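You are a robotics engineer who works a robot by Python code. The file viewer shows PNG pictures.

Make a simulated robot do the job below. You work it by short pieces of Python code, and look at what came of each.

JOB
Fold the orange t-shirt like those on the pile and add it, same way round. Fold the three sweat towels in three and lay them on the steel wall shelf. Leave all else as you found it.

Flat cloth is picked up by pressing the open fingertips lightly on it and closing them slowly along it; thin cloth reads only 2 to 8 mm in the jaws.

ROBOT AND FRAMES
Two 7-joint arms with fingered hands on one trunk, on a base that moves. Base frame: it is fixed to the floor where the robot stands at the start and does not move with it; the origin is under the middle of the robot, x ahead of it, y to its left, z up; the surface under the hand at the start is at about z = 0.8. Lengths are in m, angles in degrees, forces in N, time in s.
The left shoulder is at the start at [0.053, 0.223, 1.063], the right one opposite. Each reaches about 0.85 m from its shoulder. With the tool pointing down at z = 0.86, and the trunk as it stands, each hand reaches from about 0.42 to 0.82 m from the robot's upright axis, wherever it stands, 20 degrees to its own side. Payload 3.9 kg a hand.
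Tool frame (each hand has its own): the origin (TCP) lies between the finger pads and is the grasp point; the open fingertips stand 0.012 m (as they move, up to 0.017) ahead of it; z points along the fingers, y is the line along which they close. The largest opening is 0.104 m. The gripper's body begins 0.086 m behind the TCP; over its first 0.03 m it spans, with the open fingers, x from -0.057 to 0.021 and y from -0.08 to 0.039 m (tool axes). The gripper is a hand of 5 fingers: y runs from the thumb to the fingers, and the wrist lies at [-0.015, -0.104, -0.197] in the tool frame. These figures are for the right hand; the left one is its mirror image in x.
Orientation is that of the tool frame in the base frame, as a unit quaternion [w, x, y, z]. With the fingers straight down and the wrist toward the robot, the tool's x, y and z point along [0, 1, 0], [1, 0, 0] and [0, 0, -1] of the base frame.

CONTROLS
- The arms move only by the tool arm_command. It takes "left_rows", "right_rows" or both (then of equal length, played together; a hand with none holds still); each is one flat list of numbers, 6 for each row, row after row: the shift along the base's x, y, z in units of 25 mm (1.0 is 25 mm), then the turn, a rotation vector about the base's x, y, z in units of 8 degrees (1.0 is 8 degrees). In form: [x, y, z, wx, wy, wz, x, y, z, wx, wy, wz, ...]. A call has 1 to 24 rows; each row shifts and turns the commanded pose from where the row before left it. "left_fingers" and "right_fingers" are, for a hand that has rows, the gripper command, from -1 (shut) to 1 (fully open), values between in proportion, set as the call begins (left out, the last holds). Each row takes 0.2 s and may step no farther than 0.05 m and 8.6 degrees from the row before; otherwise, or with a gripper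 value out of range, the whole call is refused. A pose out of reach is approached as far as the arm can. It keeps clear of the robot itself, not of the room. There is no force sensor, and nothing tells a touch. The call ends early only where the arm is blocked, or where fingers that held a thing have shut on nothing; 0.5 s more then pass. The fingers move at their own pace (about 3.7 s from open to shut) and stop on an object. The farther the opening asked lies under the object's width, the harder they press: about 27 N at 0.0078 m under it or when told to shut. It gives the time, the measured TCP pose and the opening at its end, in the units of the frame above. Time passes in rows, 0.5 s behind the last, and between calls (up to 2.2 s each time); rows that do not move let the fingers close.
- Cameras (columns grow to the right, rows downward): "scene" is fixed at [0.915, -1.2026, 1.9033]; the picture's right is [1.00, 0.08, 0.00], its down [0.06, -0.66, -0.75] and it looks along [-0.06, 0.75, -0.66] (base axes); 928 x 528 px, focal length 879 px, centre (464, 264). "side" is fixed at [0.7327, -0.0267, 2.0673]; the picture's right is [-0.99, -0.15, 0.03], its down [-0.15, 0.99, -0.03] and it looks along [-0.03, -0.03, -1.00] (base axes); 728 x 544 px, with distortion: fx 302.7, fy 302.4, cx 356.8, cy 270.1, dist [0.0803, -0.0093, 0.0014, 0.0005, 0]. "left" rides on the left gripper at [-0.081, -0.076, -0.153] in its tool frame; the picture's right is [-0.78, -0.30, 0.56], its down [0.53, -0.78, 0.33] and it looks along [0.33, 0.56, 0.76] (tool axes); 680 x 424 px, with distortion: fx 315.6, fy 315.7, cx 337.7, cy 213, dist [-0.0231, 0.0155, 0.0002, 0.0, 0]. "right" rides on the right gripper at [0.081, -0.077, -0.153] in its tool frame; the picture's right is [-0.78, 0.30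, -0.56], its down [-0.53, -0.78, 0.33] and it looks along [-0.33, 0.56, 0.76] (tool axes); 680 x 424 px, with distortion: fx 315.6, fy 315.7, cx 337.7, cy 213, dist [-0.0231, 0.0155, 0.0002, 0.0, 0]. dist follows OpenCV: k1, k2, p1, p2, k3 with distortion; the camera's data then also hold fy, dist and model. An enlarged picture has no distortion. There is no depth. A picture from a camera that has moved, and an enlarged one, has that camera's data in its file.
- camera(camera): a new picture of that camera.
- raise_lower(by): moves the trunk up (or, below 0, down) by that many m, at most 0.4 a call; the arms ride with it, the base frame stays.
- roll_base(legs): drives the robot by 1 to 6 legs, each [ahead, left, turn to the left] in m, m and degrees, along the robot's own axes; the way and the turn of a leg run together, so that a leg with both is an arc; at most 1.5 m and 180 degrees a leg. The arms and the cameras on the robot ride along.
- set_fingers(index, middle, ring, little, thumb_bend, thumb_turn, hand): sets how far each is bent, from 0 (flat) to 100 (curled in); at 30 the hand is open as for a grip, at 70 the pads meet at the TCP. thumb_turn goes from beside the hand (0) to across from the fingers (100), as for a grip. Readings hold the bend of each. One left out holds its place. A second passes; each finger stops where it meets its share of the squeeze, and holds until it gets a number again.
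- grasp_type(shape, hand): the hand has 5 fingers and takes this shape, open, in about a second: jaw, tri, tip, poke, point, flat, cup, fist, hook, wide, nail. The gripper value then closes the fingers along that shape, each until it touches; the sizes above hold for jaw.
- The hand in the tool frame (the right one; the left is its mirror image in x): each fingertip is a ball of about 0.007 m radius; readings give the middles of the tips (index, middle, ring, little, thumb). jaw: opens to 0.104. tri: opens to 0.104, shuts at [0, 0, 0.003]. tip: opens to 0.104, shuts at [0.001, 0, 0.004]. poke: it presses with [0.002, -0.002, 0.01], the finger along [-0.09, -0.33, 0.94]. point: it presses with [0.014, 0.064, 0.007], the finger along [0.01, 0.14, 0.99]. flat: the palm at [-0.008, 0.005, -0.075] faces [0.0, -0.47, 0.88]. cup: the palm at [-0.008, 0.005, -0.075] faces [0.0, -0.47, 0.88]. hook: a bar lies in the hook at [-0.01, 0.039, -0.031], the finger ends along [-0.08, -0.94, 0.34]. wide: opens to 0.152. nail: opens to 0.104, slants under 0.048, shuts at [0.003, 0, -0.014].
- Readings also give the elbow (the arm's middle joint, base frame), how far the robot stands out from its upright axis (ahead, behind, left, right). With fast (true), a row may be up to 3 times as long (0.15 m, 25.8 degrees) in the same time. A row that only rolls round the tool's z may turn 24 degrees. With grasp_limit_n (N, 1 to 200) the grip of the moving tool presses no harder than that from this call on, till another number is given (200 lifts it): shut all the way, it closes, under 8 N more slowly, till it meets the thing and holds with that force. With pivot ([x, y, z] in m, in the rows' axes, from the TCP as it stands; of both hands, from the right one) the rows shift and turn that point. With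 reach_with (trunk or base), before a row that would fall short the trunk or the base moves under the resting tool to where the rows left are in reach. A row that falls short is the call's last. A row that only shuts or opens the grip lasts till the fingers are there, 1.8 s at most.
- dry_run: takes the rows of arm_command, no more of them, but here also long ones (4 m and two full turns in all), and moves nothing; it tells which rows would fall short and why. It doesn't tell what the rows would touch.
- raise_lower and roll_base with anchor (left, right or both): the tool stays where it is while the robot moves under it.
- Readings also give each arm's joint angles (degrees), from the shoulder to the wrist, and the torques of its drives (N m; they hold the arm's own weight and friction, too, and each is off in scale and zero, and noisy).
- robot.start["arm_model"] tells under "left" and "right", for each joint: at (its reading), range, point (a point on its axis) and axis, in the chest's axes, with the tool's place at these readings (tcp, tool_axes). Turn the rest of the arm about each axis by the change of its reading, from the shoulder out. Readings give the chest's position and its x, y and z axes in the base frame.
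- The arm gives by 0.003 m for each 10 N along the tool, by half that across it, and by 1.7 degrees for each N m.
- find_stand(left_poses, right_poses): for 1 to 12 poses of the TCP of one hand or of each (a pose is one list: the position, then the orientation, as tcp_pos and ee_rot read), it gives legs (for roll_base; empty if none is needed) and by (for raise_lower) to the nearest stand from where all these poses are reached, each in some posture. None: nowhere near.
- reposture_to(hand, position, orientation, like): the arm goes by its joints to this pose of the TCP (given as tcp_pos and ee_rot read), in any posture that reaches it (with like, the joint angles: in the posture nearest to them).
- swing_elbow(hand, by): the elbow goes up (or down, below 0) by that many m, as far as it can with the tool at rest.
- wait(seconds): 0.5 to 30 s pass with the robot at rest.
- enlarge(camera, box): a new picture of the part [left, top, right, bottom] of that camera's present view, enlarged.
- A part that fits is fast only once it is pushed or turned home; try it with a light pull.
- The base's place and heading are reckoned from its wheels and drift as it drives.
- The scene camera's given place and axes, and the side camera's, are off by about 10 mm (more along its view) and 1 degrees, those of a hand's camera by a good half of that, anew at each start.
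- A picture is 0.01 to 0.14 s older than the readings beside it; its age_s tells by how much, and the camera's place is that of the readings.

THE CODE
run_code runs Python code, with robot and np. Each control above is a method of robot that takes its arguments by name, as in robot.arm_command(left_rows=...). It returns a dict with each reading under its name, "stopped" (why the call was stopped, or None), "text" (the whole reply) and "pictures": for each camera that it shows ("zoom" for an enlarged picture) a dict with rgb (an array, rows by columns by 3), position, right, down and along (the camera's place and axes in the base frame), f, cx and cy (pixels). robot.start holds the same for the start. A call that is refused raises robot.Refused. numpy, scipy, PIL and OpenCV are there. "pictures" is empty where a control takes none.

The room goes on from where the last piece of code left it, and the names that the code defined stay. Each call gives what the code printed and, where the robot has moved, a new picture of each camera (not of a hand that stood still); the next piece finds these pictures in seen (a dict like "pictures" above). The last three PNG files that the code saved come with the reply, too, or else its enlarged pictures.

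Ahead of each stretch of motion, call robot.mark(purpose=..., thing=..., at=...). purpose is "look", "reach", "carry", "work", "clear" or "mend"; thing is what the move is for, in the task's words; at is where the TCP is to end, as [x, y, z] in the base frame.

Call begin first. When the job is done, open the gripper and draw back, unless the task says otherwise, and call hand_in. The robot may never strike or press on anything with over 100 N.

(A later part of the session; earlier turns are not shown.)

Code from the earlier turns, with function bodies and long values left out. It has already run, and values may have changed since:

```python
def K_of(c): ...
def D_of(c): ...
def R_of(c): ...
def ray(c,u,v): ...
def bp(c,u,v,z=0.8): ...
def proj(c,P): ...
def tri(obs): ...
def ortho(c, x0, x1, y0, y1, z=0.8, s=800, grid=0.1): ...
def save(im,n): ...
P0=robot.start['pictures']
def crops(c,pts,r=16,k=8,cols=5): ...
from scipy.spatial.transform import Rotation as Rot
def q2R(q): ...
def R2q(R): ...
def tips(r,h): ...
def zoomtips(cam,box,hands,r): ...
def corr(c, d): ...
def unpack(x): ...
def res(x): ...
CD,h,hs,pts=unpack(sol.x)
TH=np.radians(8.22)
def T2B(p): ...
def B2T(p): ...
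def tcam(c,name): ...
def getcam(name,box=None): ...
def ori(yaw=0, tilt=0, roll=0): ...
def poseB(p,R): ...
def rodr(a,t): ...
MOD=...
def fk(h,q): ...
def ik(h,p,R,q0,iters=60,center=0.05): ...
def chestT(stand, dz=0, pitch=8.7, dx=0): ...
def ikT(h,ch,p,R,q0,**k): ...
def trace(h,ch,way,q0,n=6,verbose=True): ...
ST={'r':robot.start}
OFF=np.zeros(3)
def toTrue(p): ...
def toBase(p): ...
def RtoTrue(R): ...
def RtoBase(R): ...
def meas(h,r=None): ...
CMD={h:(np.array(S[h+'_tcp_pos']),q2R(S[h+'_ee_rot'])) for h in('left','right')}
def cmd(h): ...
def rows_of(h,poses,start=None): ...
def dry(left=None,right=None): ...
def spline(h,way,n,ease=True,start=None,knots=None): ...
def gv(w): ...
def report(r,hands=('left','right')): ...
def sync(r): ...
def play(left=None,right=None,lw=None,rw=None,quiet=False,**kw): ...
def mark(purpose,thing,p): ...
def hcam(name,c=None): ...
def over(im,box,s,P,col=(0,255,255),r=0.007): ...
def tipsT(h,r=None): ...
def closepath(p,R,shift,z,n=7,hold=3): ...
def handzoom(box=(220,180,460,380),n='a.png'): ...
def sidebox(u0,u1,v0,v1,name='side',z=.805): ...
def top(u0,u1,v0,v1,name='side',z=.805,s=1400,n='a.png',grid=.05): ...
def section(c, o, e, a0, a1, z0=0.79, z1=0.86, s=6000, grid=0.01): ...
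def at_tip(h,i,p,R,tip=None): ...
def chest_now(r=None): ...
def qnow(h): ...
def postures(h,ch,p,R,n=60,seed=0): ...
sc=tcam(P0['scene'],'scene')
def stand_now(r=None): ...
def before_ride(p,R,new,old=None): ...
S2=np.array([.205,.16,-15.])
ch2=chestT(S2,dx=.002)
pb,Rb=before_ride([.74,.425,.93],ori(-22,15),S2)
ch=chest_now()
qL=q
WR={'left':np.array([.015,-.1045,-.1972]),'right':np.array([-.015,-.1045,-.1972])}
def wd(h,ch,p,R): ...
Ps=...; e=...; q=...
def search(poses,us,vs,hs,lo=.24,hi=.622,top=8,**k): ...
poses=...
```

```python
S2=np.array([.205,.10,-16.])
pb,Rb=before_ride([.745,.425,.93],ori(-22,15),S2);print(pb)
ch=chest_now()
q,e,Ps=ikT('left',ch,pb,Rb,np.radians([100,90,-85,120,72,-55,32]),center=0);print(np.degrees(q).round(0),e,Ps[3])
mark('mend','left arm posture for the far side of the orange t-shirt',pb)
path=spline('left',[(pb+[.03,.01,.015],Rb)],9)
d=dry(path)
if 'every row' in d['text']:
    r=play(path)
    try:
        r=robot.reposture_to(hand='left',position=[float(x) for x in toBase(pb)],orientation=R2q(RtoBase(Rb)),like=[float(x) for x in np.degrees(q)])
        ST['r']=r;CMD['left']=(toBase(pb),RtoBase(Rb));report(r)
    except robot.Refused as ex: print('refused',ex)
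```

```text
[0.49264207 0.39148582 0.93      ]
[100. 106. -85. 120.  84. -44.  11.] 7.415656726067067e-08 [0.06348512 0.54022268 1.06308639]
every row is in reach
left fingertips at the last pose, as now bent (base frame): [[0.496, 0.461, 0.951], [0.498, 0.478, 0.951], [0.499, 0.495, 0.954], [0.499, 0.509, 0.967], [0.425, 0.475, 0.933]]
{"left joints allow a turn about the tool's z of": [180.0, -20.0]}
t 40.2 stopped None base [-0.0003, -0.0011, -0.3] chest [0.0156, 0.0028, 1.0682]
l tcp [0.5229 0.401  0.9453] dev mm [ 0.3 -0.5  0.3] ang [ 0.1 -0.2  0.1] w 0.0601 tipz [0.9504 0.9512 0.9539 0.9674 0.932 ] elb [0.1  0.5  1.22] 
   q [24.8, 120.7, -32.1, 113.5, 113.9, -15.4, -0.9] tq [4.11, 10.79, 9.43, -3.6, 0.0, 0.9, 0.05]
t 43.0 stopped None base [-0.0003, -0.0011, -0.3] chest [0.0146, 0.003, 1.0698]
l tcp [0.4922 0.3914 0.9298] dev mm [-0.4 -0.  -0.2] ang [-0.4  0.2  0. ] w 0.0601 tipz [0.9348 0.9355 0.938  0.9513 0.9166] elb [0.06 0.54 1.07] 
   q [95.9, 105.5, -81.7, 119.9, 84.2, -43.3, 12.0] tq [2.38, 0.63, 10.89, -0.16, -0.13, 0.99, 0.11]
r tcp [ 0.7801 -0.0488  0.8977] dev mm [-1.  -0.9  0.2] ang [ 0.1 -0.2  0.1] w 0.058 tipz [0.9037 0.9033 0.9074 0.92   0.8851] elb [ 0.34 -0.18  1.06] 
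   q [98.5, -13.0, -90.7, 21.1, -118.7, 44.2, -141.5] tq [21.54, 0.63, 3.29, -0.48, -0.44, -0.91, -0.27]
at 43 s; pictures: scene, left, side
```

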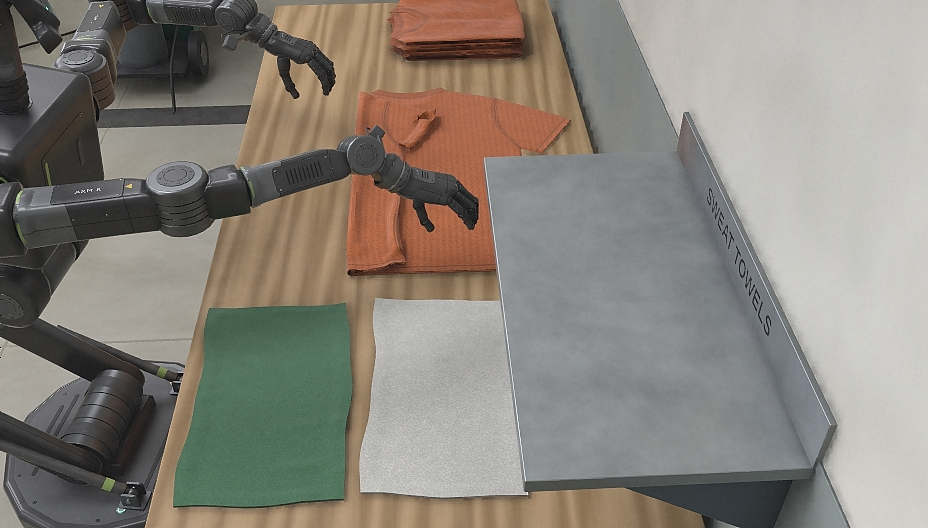

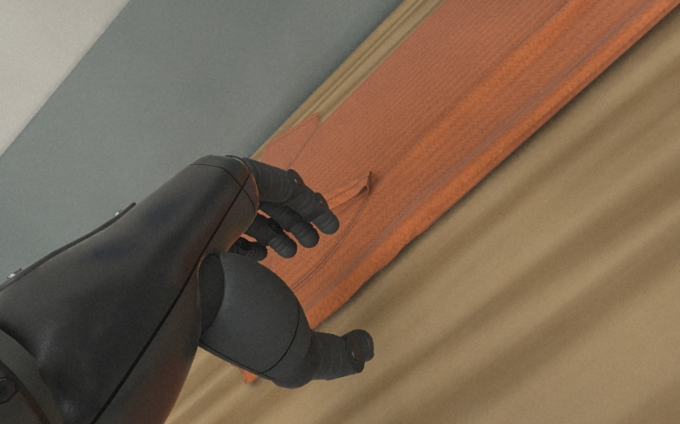

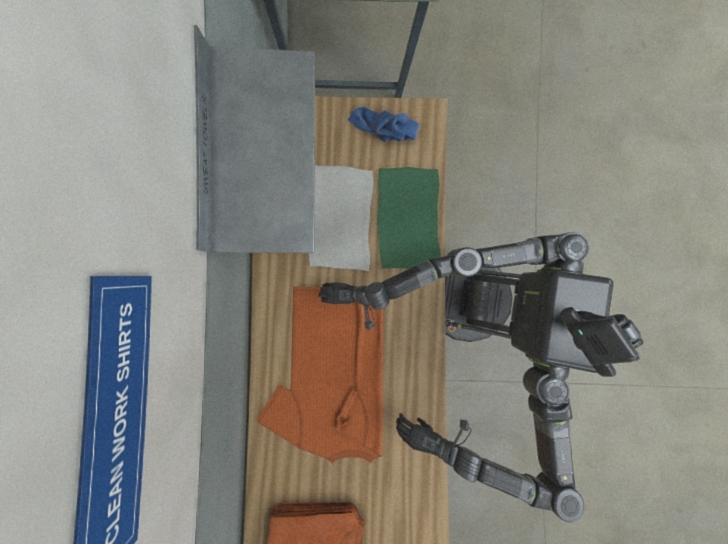

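```python
def drive(new,anchor=None,via=None):
    legs=[];old=stand_now()
    for nw in (via or [])+[new]:
        d=Rot.from_euler('z',-old[2],degrees=True).apply([nw[0]-old[0],nw[1]-old[1],0])
        legs.append([float(d[0]),float(d[1]),float(nw[2]-old[2])]);old=np.array(nw)
    kw={'anchor':anchor} if anchor else {}
    r=robot.roll_base(legs=legs,**kw);sync(r);print('legs',np.round(legs,3),'stand',stand_now().round(3));report(r)
    if r['stopped']: print(r['text'])
    return r
mark('reach','far side of the orange t-shirt',[.745,.425,.93])
r=drive(S2)
```

```text
legs [[ 0.188  0.13  -7.48 ]] stand [  0.212   0.093 -15.52 ]
t 44.6 stopped None base [0.1962, 0.1224, -7.3] chest [0.2181, 0.1232, 1.0696]
l tcp [0.7542 0.4156 0.9289] dev mm [0. 0. 0.] ang [0. 0. 0.] w 0.0601 tipz [0.9338 0.9345 0.9372 0.9506 0.9158] elb [0.34 0.62 1.07] 
   q [95.9, 105.9, -81.2, 120.8, 83.5, -43.8, 12.6] tq [3.32, 1.95, 11.13, 0.88, -0.13, 0.84, 0.11]
r tcp [ 0.9846 -0.0585  0.8962] dev mm [0. 0. 0.] ang [0. 0. 0.] w 0.058 tipz [0.9021 0.9017 0.9058 0.9185 0.8837] elb [ 0.53 -0.14  1.06] 
   q [98.8, -12.2, -90.9, 22.5, -118.9, 44.5, -140.7] tq [22.07, 1.95, 3.46, -0.49, -0.6, -0.7, -0.29]
at 45 s; pictures: scene, right, left, side
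```

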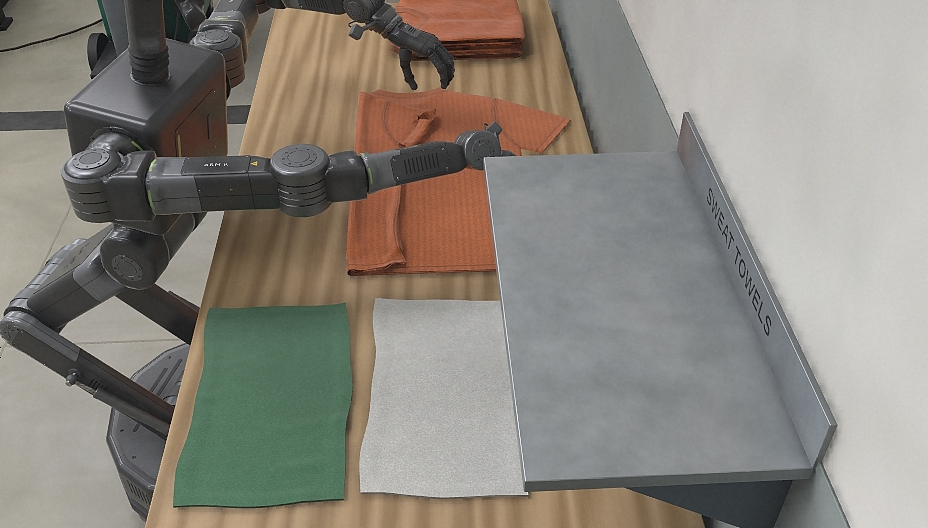

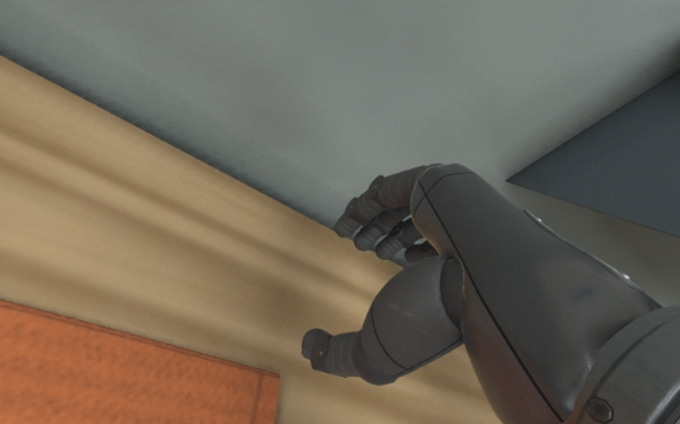

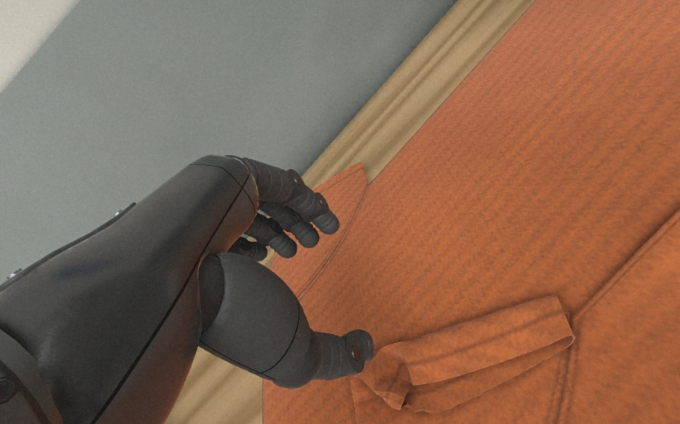

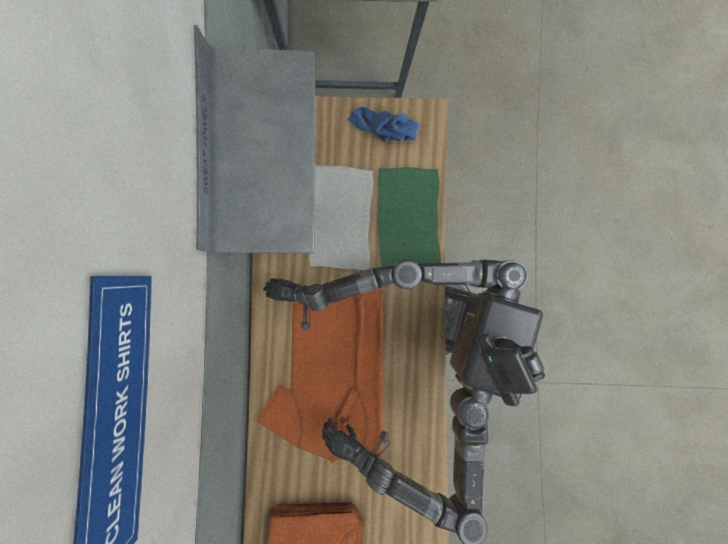

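```python
cl,cr=hcam('left'),hcam('right')
print('hemF',bp(cr,280,374,.803),'exp (.947,-.079)')
print('pitF',bp(cl,369,182,.803),'exp (.951,.333)','slFi',bp(cl,363,162,.803),'exp (.999,.314)','pitN',bp(cl,572,316,.808),'exp (.69,.335)')
b1=(0.58,0.88,0.27,0.57)
a=over(ortho(cl,*b1,z=.815,s=2200,grid=.05),b1,2200,tipsT('left'))
c=getcam('scene',[350,85,505,173]);b=ortho(c,*b1,z=.815,s=2200,grid=.05)
save(np.hstack([a,b]),'a.png')
print(tri([(cl,*(405,410)),(c,*(412,205))]),tri([(cl,556,296),(c,357,388)]))
```

```text
hemF [ 0.95668845 -0.07749953  0.803     ] exp (.947,-.079)
pitF [0.95909331 0.33707569 0.803     ] exp (.951,.333) slFi [1.00116667 0.31801919 0.803     ] exp (.999,.314) pitN [0.69531598 0.33672187 0.808     ] exp (.69,.335)
(array([0.72766365, 0.46358188, 0.80968536]), [0.0022745980964503933, 0.002274598096450183]) (array([0.70577488, 0.33166446, 0.81123653]), [0.002593696685986304, 0.0025936966859864503])
at 45 s; pictures: a.png
```

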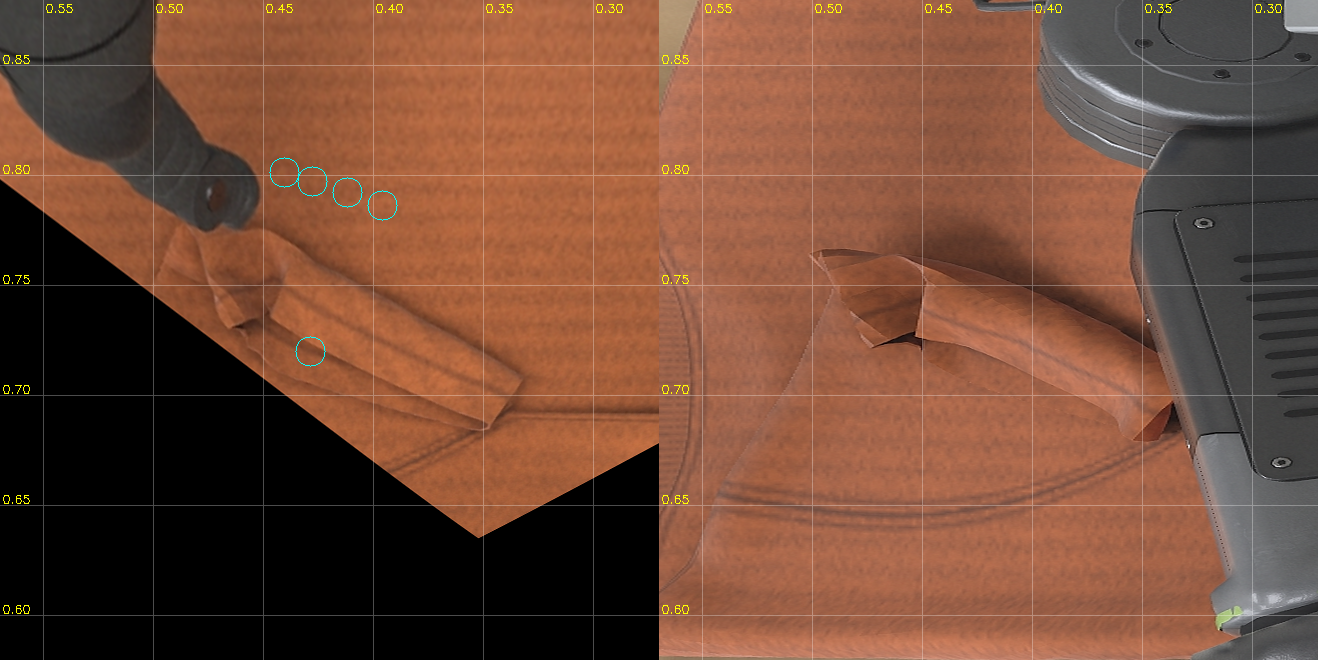

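```python
OFF[:]=[-.006,-.002,0]
Rs=ori(-18,18)
path=spline('left',[at_tip('left',4,[.692,.447,.85],Rs),at_tip('left',4,[.696,.446,.819],Rs)],7)
path+=spline('left',[at_tip('left',4,[.82,.412,.818],Rs),at_tip('left',4,[.85,.41,.835],ori(-15,15))],14,start=path[-1])
path+=spline('left',[([.93,.42,.885],ori(-10,8))],3,start=path[-1],ease=False)
Rr=spline('right',[([.93,-.05,.87],ori(-2,5)),([.902,-.046,.84],ori(0,1))],12)
mark('work','smooth the near sleeve of the orange t-shirt',path[-1][0])
d=dry(path,Rr+[Rr[-1]]*12)
if 'every row' in d['text']: r=play(path,Rr,0.055,0.05)
top(.45,1.12,-.15,.7)
save(getcam('scene',[350,85,505,173])['rgb'],'b.png')
```

```text
every row is in reach
left fingertips at the last pose, as now bent (base frame): [[0.901, 0.543, 0.887], [0.902, 0.56, 0.887], [0.902, 0.577, 0.89], [0.902, 0.591, 0.903], [0.827, 0.552, 0.878]]
right fingertips at the last pose, as now bent (base frame): [[0.938, 0.096, 0.838], [0.94, 0.08, 0.838], [0.943, 0.063, 0.841], [0.947, 0.048, 0.854], [0.864, 0.08, 0.838]]
{"left joints allow a turn about the tool's z of": [70.0, -130.0], "right joints allow a turn about the tool's z of": [40.0, -20.0]}
t 50.7 stopped None base [0.1959, 0.122, -7.3] chest [0.2137, 0.1201, 1.0695]
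l tcp [0.9274 0.4194 0.8858] dev mm [-2.6 -0.6  0.8] ang [ 0.3 -0.2 -0.1] w 0.0554 tipz [0.8873 0.8867 0.8906 0.9034 0.8777] elb [0.51 0.55 1.07] 
   q [104.5, 72.9, -96.8, 80.2, 78.9, -45.3, 17.9] tq [10.63, -0.63, 10.95, 0.54, -0.24, 0.8, 0.09]
r tcp [ 0.8987 -0.0465  0.8416] dev mm [-3.3 -0.5  1.6] ang [ 0.  -0.1 -0. ] w 0.0497 tipz [0.8378 0.8386 0.841  0.854  0.8378] elb [ 0.52 -0.2   1.05] 
   q [96.3, -1.1, -90.8, 45.9, -113.9, 56.1, -141.1] tq [20.7, 0.69, 6.22, -0.83, -0.4, -0.72, -0.27]
at 51 s; pictures: scene, right, left, side, a.png, b.png
```

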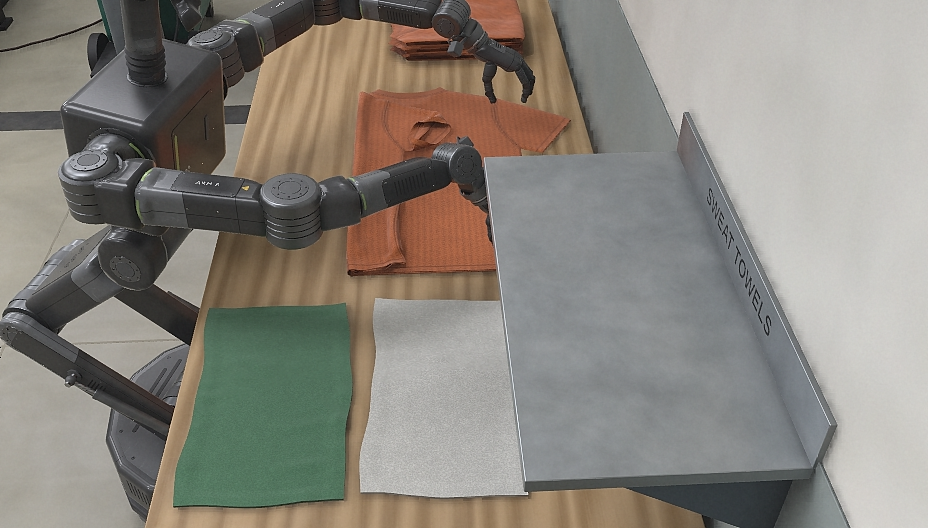

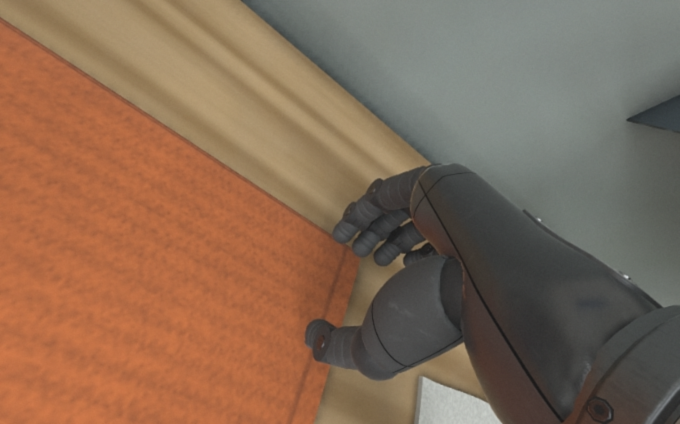

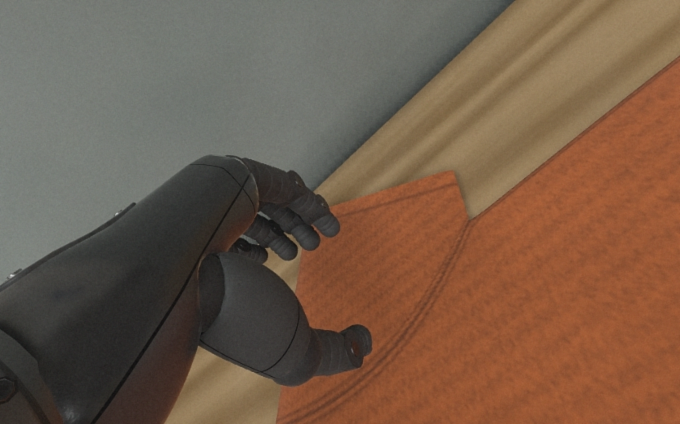

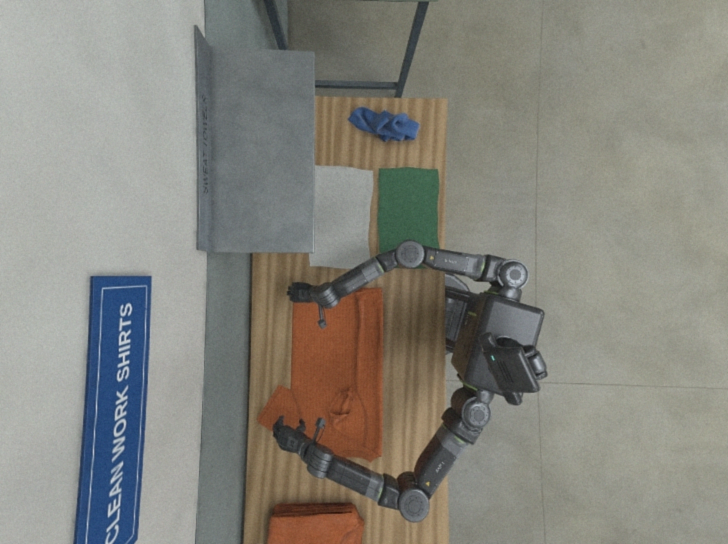

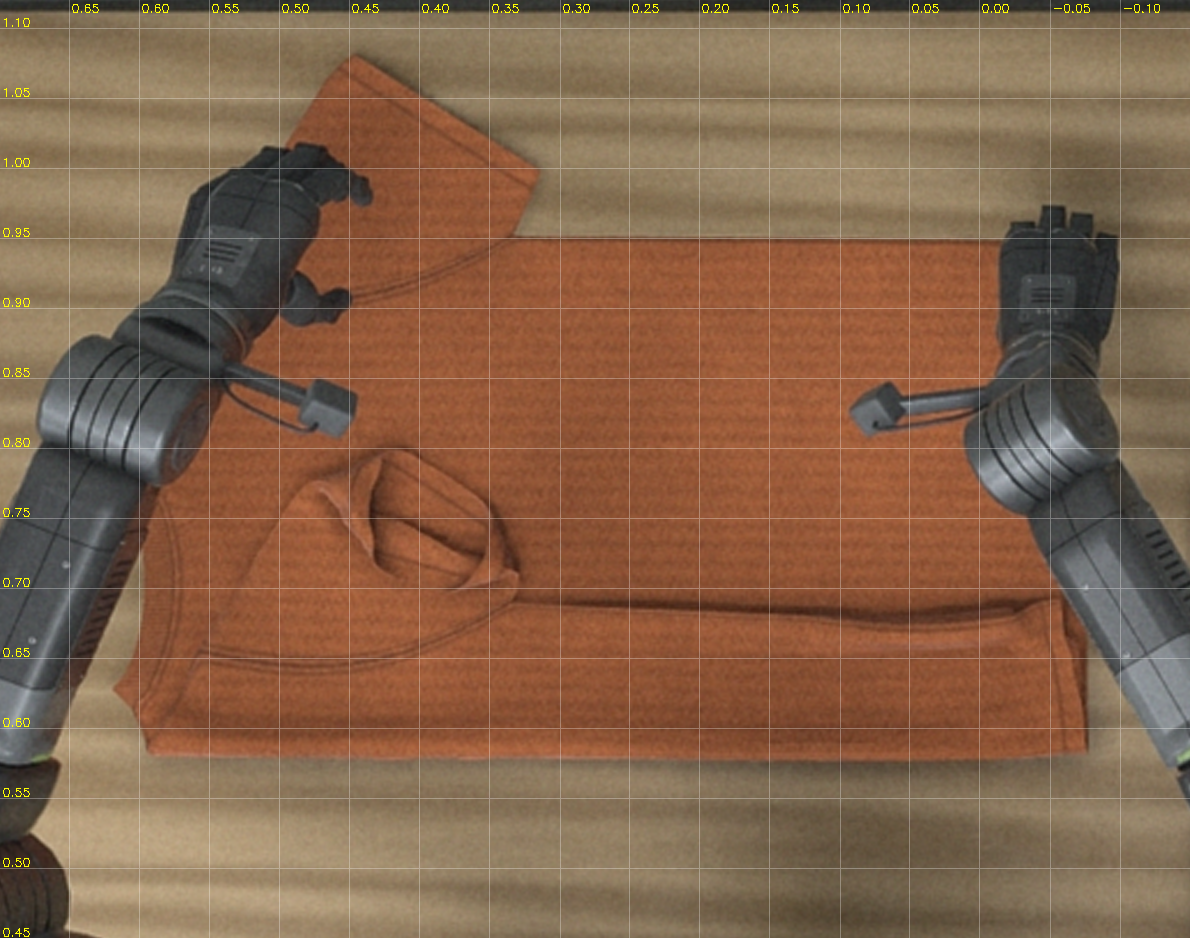

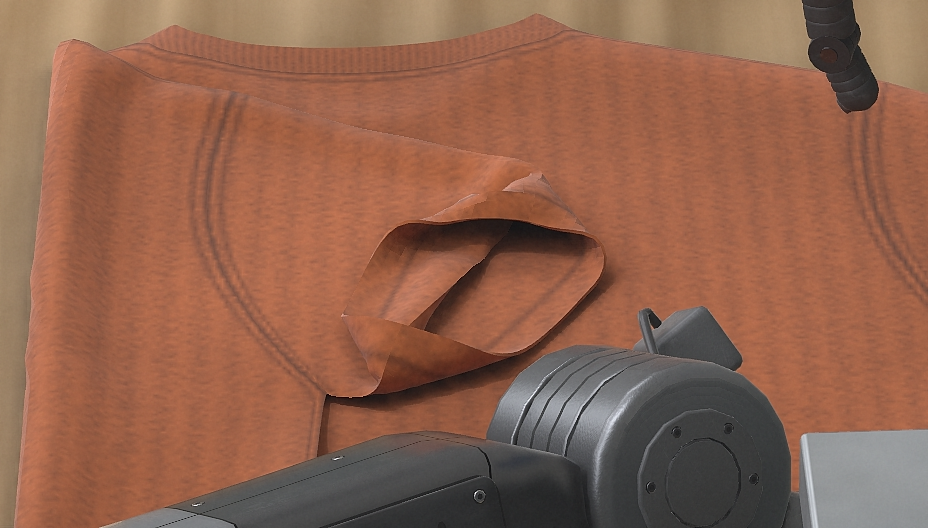

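```python
def resync():
    for h in('left','right'): CMD[h]=(np.array(ST['r'][h+'_tcp_pos']),q2R(ST['r'][h+'_ee_rot']))
resync()
Rs=ori(-20,18)
path=spline('left',[at_tip('left',4,[.73,.412,.865],Rs),at_tip('left',4,[.703,.416,.84],Rs),at_tip('left',4,[.706,.415,.8145],Rs)],9)
path+=spline('left',[at_tip('left',4,[.79,.385,.8145],Rs),at_tip('left',4,[.82,.378,.83],Rs)],12,start=path[-1])
path+=spline('left',[([.93,.41,.885],ori(-10,8))],3,start=path[-1],ease=False)
mark('mend','smooth the near sleeve of the orange t-shirt',path[-1][0])
d=dry(path)
if 'every row' in d['text']: r=play(path)
top(.45,1.12,-.15,.7)
save(getcam('scene',[350,85,505,173])['rgb'],'b.png')
```

```text
every row is in reach
left fingertips at the last pose, as now bent (base frame): [[0.903, 0.535, 0.886], [0.904, 0.552, 0.886], [0.904, 0.569, 0.889], [0.904, 0.583, 0.902], [0.833, 0.543, 0.877]]
{"left joints allow a turn about the tool's z of": [70.0, -130.0]}
t 56.0 stopped None base [0.1959, 0.122, -7.3] chest [0.2141, 0.1199, 1.0686]
l tcp [0.9299 0.4109 0.8861] dev mm [-0.1  0.9  1.1] ang [-0.2  0.1  0.1] w 0.0554 tipz [0.8875 0.8868 0.8906 0.9032 0.878 ] elb [0.52 0.55 1.08] 
   q [111.1, 71.5, -105.6, 80.1, 80.6, -43.7, 19.8] tq [11.25, -1.95, 10.7, 0.09, -0.27, 0.83, 0.1]
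at 56 s; pictures: scene, left, side, a.png, b.png
```

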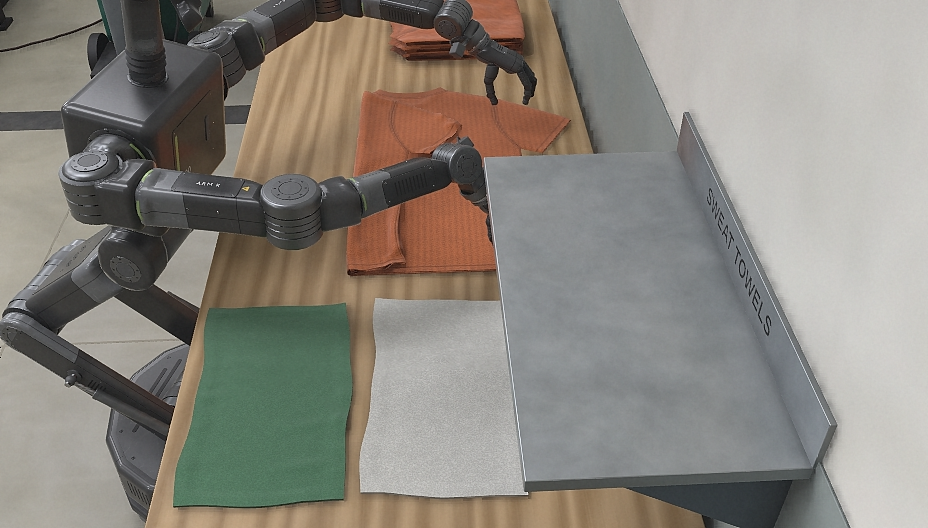

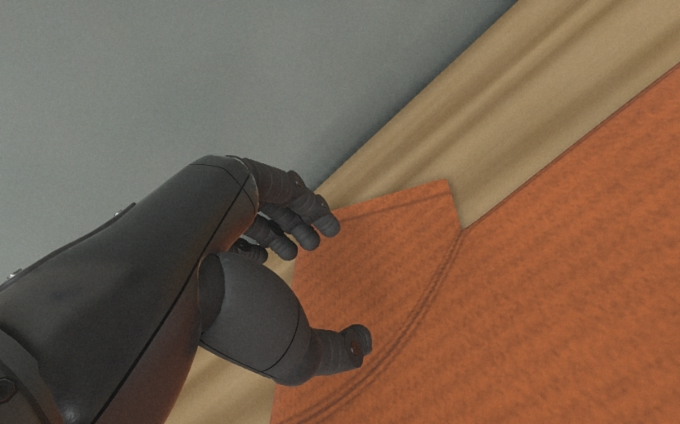

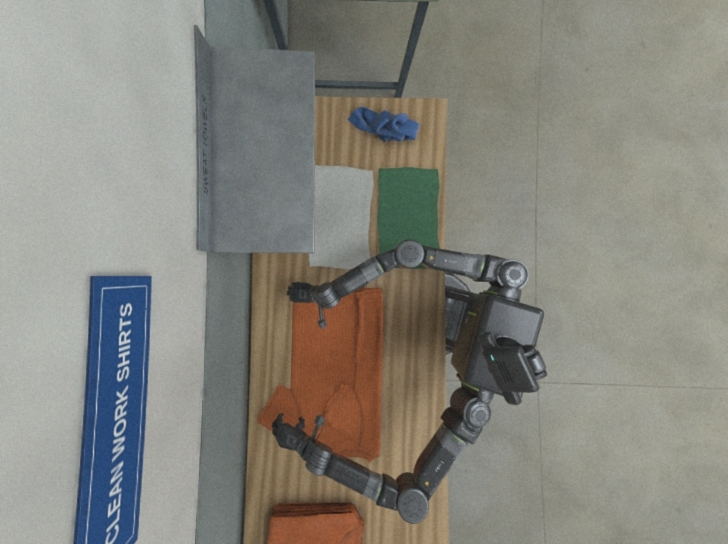

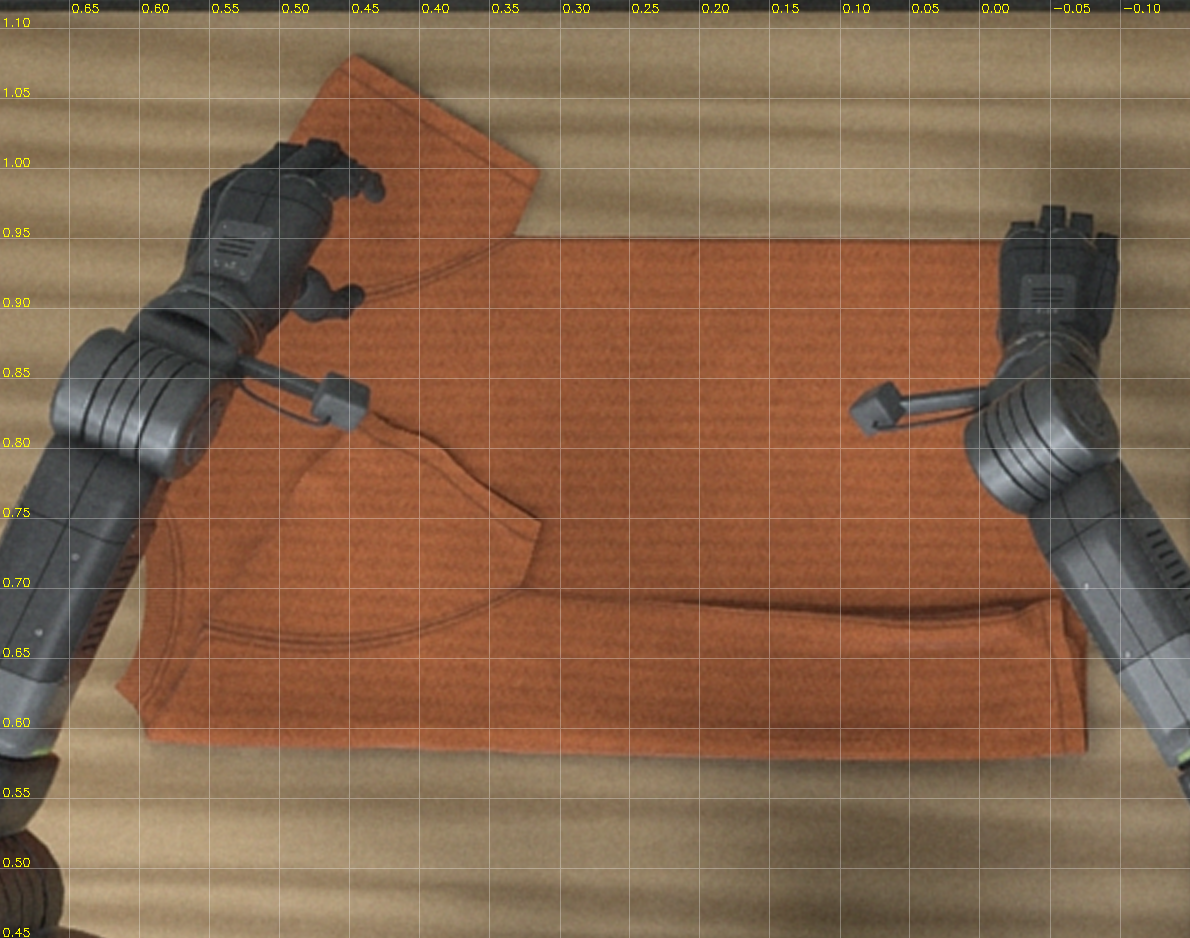

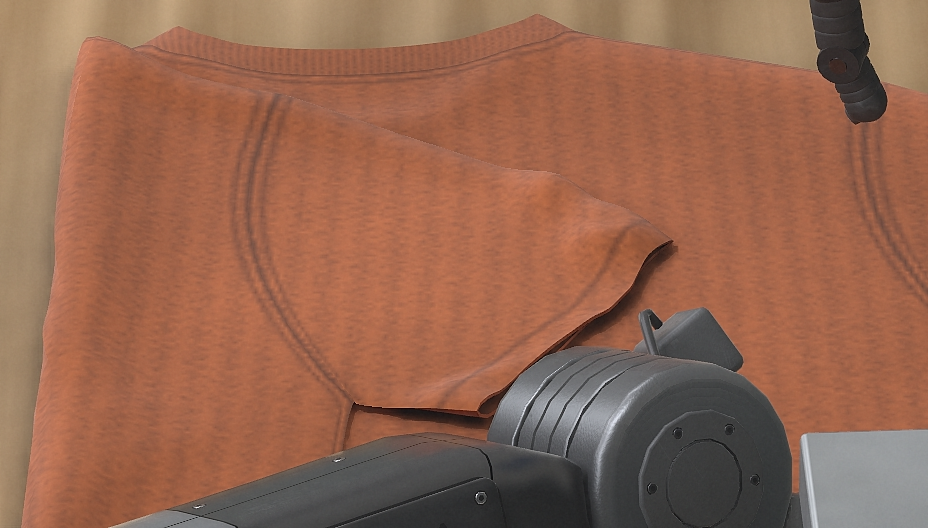

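```python
resync()
pl=np.array([1.023,.437,.8125]);pr=np.array([.904,-.046,.8125])
mark('reach','far sleeve and hem corner of the orange t-shirt',pl)
L=spline('left',[([1.015,.435,.85],ori(-4,2)),(pl+[0,0,.012],ori(-4,1)),(pl,ori(-4,1))],10)
Rr=spline('right',[(pr+[0,0,.012],ori(0,1)),(pr,ori(0,1))],10)
d=dry(L,Rr)
if 'every row' in d['text']: r=play(L,Rr)
cl,cr=hcam('left'),hcam('right')
b1=(0.88,1.13,0.3,0.55);b2=(0.78,1.03,-0.15,0.1)
save(np.hstack([over(ortho(cl,*b1,z=.805,s=2400,grid=.05),b1,2400,tipsT('left'))[:598,:598],over(ortho(cr,*b2,z=.805,s=2400,grid=.05),b2,2400,tipsT('right'))[:598,:598]]),'b.png')
```

```text
every row is in reach
left fingertips at the last pose, as now bent (base frame): [[0.992, 0.577, 0.808], [0.991, 0.594, 0.808], [0.989, 0.611, 0.811], [0.99, 0.625, 0.824], [0.922, 0.578, 0.808]]
right fingertips at the last pose, as now bent (base frame): [[0.938, 0.097, 0.809], [0.94, 0.08, 0.809], [0.944, 0.063, 0.812], [0.946, 0.048, 0.825], [0.874, 0.082, 0.809]]
{"left joints allow a turn about the tool's z of": [0.0, -50.0], "right joints allow a turn about the tool's z of": [40.0, -10.0]}
t 58.5 stopped None base [0.1959, 0.122, -7.3] chest [0.2138, 0.1194, 1.0688]
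l tcp [1.0246 0.4367 0.8137] dev mm [ 1.6 -0.3  1.2] ang [-0.1 -0.3 -0.1] w 0.0551 tipz [0.811  0.8104 0.8142 0.8268 0.8097] elb [0.61 0.43 1.04] 
   q [94.4, 44.1, -95.2, 26.5, 101.3, -45.5, -8.6] tq [13.62, 0.58, 4.49, -0.51, 0.12, 0.46, 0.01]
r tcp [ 0.9039 -0.0467  0.8132] dev mm [-0.1 -0.7  0.7] ang [ 0.1 -0.1 -0. ] w 0.0497 tipz [0.8095 0.8102 0.8126 0.8256 0.8093] elb [ 0.52 -0.19  1.03] 
   q [93.8, -2.9, -91.6, 41.9, -114.4, 53.1, -142.3] tq [19.39, 0.72, 4.87, -0.67, -0.38, -0.44, -0.35]
at 58 s; pictures: scene, right, left, side, b.png
```

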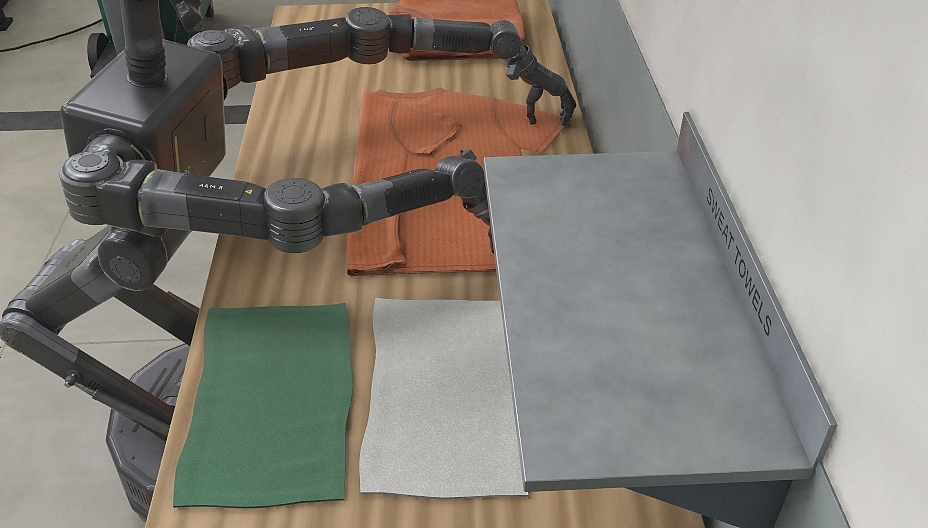

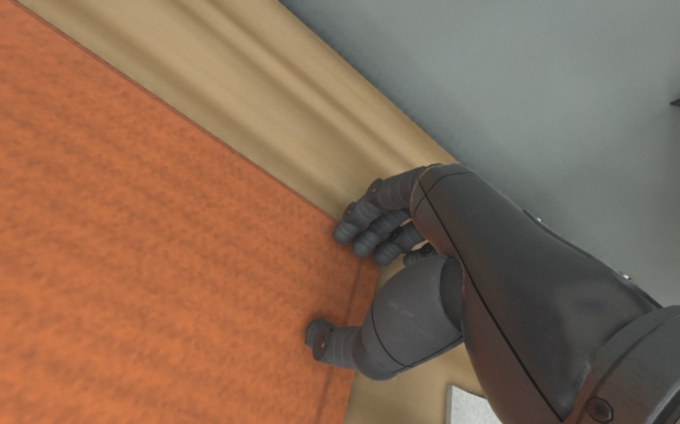

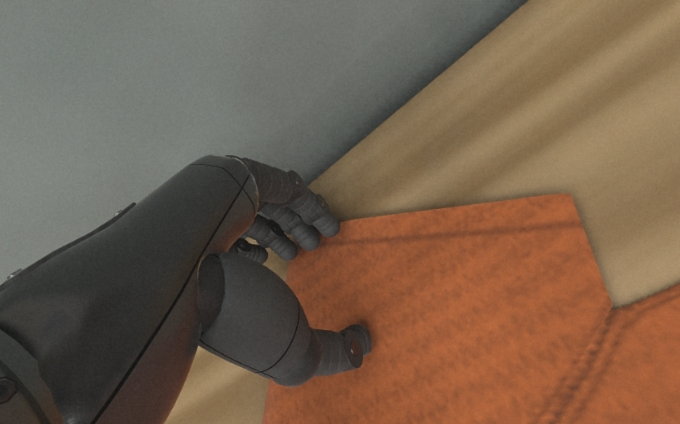

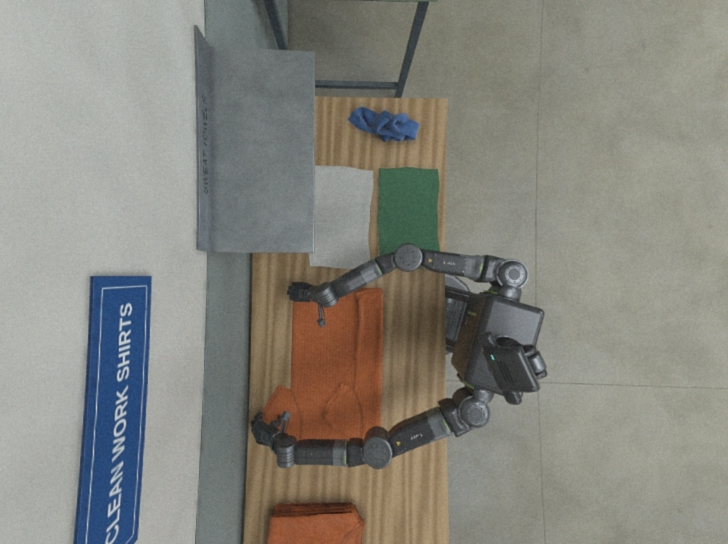

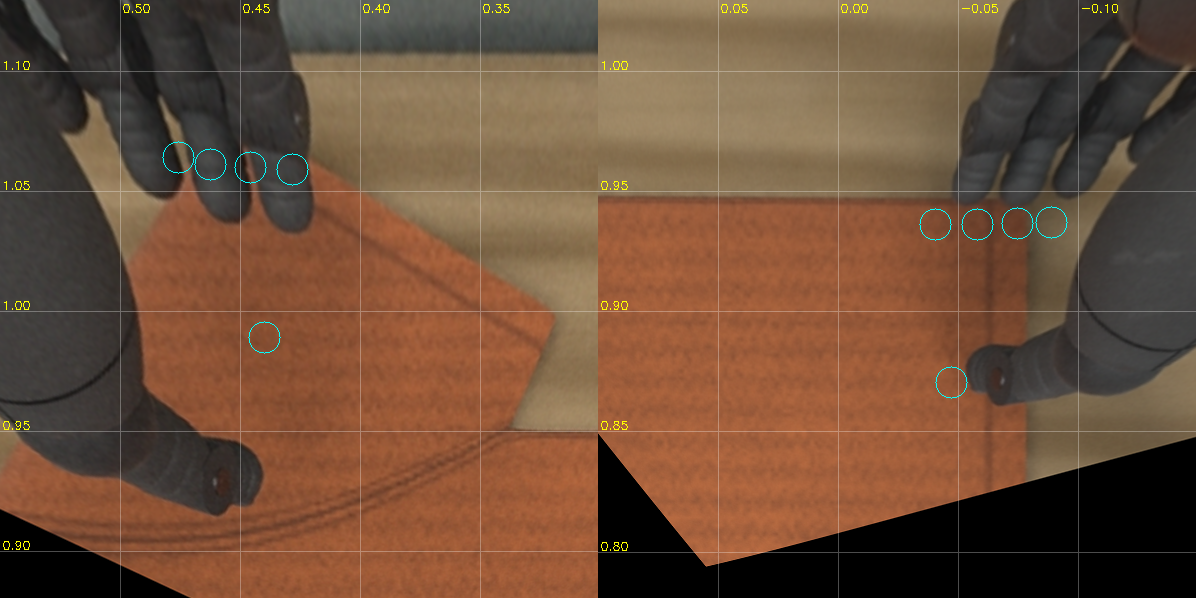

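```python
def hcam(name,box=None):
    c=robot.camera(camera=name)['pictures'][name] if box is None else robot.enlarge(camera=name,box=box)['pictures']['zoom']
    c2=corr(c,CD[name]);c2['position']=toTrue(c2['position'])
    for k in('right','down','along'): c2[k]=RtoTrue(Rot.identity()).apply(c2[k])
    return c2
mark('work','pinch the far side of the orange t-shirt',pl+[-.022,0,0])
r=play(closepath(pl,ori(-4,1),[-.022,0,0],.8115,n=18,hold=6),closepath(pr,ori(0,1),[-.02,0,0],.8115,n=18,hold=6),0,0,grasp_limit_n=7)
print(r['left_fingertips'],r['right_fingertips'])
handzoom()
```

```text
{"left joints allow a turn about the tool's z of": [20.0, -70.0], "right joints allow a turn about the tool's z of": [50.0, -20.0]}
t 63.3 stopped None base [0.1959, 0.122, -7.3] chest [0.2128, 0.1194, 1.0704]
l tcp [1.0035 0.4353 0.8144] dev mm [ 2.5 -1.7  2.9] ang [-0.1 -0.6 -0.1] w 0.0 tipz [0.8106 0.8104 0.8144 0.8264 0.8095] elb [0.59 0.47 1.06] 
   q [97.4, 51.9, -102.0, 42.5, 97.8, -42.0, 2.2] tq [10.9, 1.13, 4.07, -0.55, -0.1, -0.16, 0.02]
r tcp [ 0.8844 -0.0469  0.8141] dev mm [ 0.4 -0.9  2.6] ang [-0.  -0.2 -0. ] w 0.0 tipz [0.8096 0.8094 0.8131 0.8264 0.8094] elb [ 0.51 -0.22  1.04] 
   q [94.1, 1.6, -93.0, 51.9, -117.2, 54.7, -135.8] tq [17.84, 1.5, 5.08, -0.76, -0.22, 0.03, -0.4]
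[[-0.0064, 0.004, 0.0039], [0.0106, 0.0024, 0.0041], [0.0279, 0.0002, 0.0], [0.0425, 0.0019, -0.012], [0.0001, -0.0106, 0.0046]] [[0.0064, 0.0013, 0.0045], [-0.0112, 0.0021, 0.0047], [-0.0279, -0.0005, 0.001], [-0.0437, 0.0024, -0.0122], [0.0001, -0.0129, 0.0044]]
at 63 s; pictures: scene, right, left, side, a.png
```

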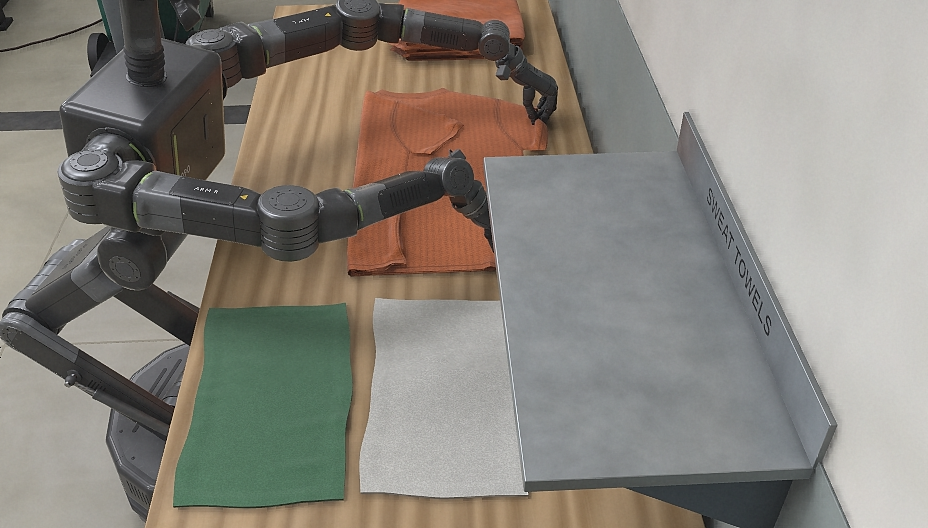

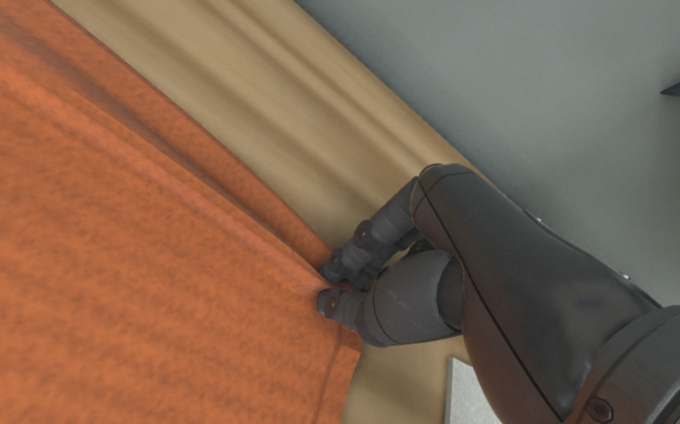

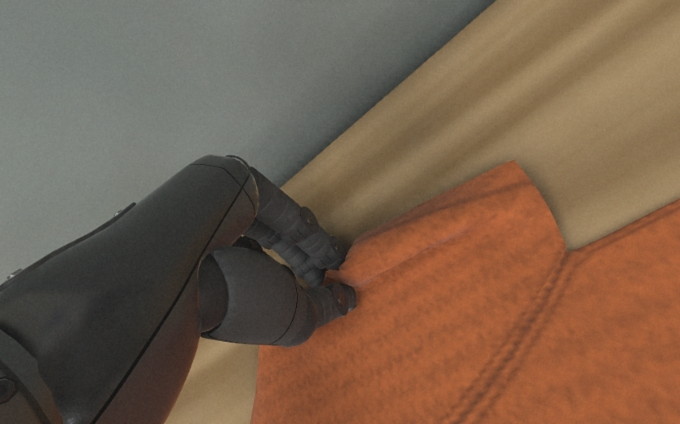

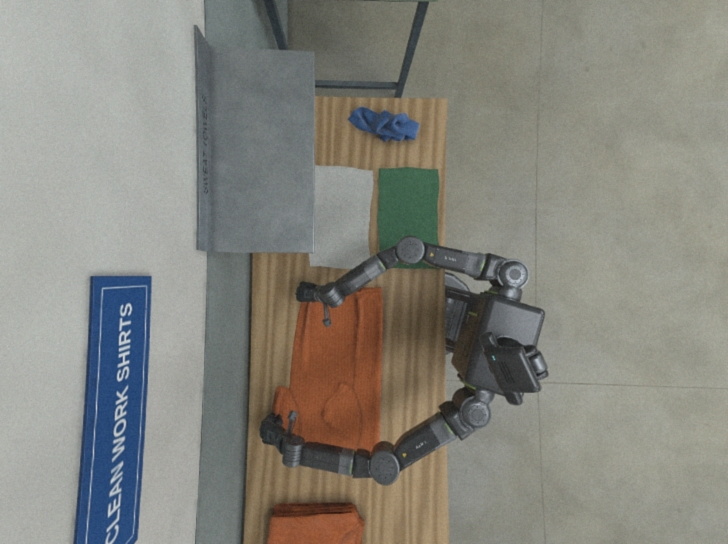

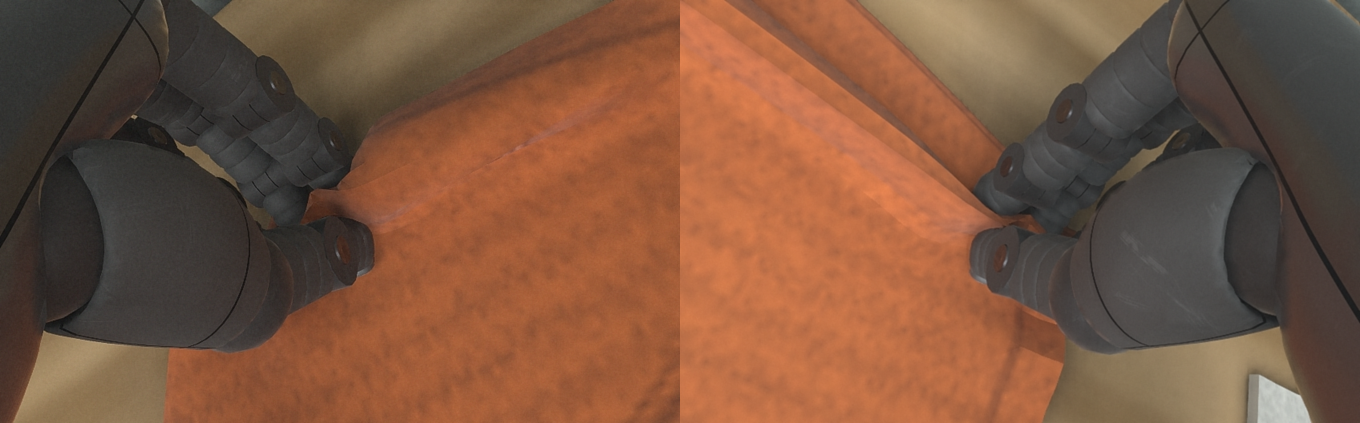

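```python
mark('work','fold the far side of the orange t-shirt in',[.70,.437,.84])
L=spline('left',[([.995,.437,.84],ori(-4,2)),([.94,.437,.895],ori(-4,6)),([.85,.437,.918],ori(-3,10)),([.76,.437,.89],ori(-2,12)),([.70,.437,.842],ori(0,12))],20)
Rr=spline('right',[([.882,-.046,.828],ori(0,3)),([.84,-.046,.85],ori(0,10)),([.788,-.046,.833],ori(0,15))],20)
d=dry(L,Rr)
if 'every row' in d['text']: r=play(L,Rr)
top(.45,1.12,-.15,.7)
save(getcam('scene',[310,70,490,290])['rgb'],'b.png')
```

```text
every row is in reach
left fingertips at the last pose, as now bent (base frame): [[0.643, 0.529, 0.838], [0.638, 0.546, 0.837], [0.633, 0.562, 0.841], [0.631, 0.576, 0.854], [0.627, 0.533, 0.835]]
right fingertips at the last pose, as now bent (base frame): [[0.793, 0.075, 0.83], [0.797, 0.059, 0.829], [0.797, 0.041, 0.832], [0.797, 0.026, 0.845], [0.781, 0.067, 0.826]]
{"left joints allow a turn about the tool's z of": [220.0, -110.0], "right joints allow a turn about the tool's z of": [140.0, -40.0]}
t 68.5 stopped None base [0.1959, 0.122, -7.3] chest [0.2121, 0.1196, 1.0689]
l tcp [0.7009 0.4363 0.8415] dev mm [ 0.9 -0.7 -0.5] ang [-0.1  0.  -0.2] w 0.0 tipz [0.8396 0.838  0.8415 0.8536 0.8356] elb [0.3  0.61 1.03] 
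   q [113.5, 112.5, -111.7, 132.2, 45.2, -51.0, 49.9] tq [0.63, -2.91, 8.99, 2.39, -0.63, 0.64, 0.1]
r tcp [ 0.788  -0.047   0.8334] dev mm [ 0.  -1.   0.4] ang [ 0.2 -0.1 -0.2] w 0.0 tipz [0.83   0.8294 0.8322 0.8457 0.827 ] elb [ 0.47 -0.32  1.04] 
   q [94.8, 20.3, -96.9, 96.8, -145.9, 62.7, -101.5] tq [18.2, 0.63, 8.83, -0.54, -0.92, -0.15, -0.31]
at 69 s; pictures: scene, right, left, side, a.png, b.png
```

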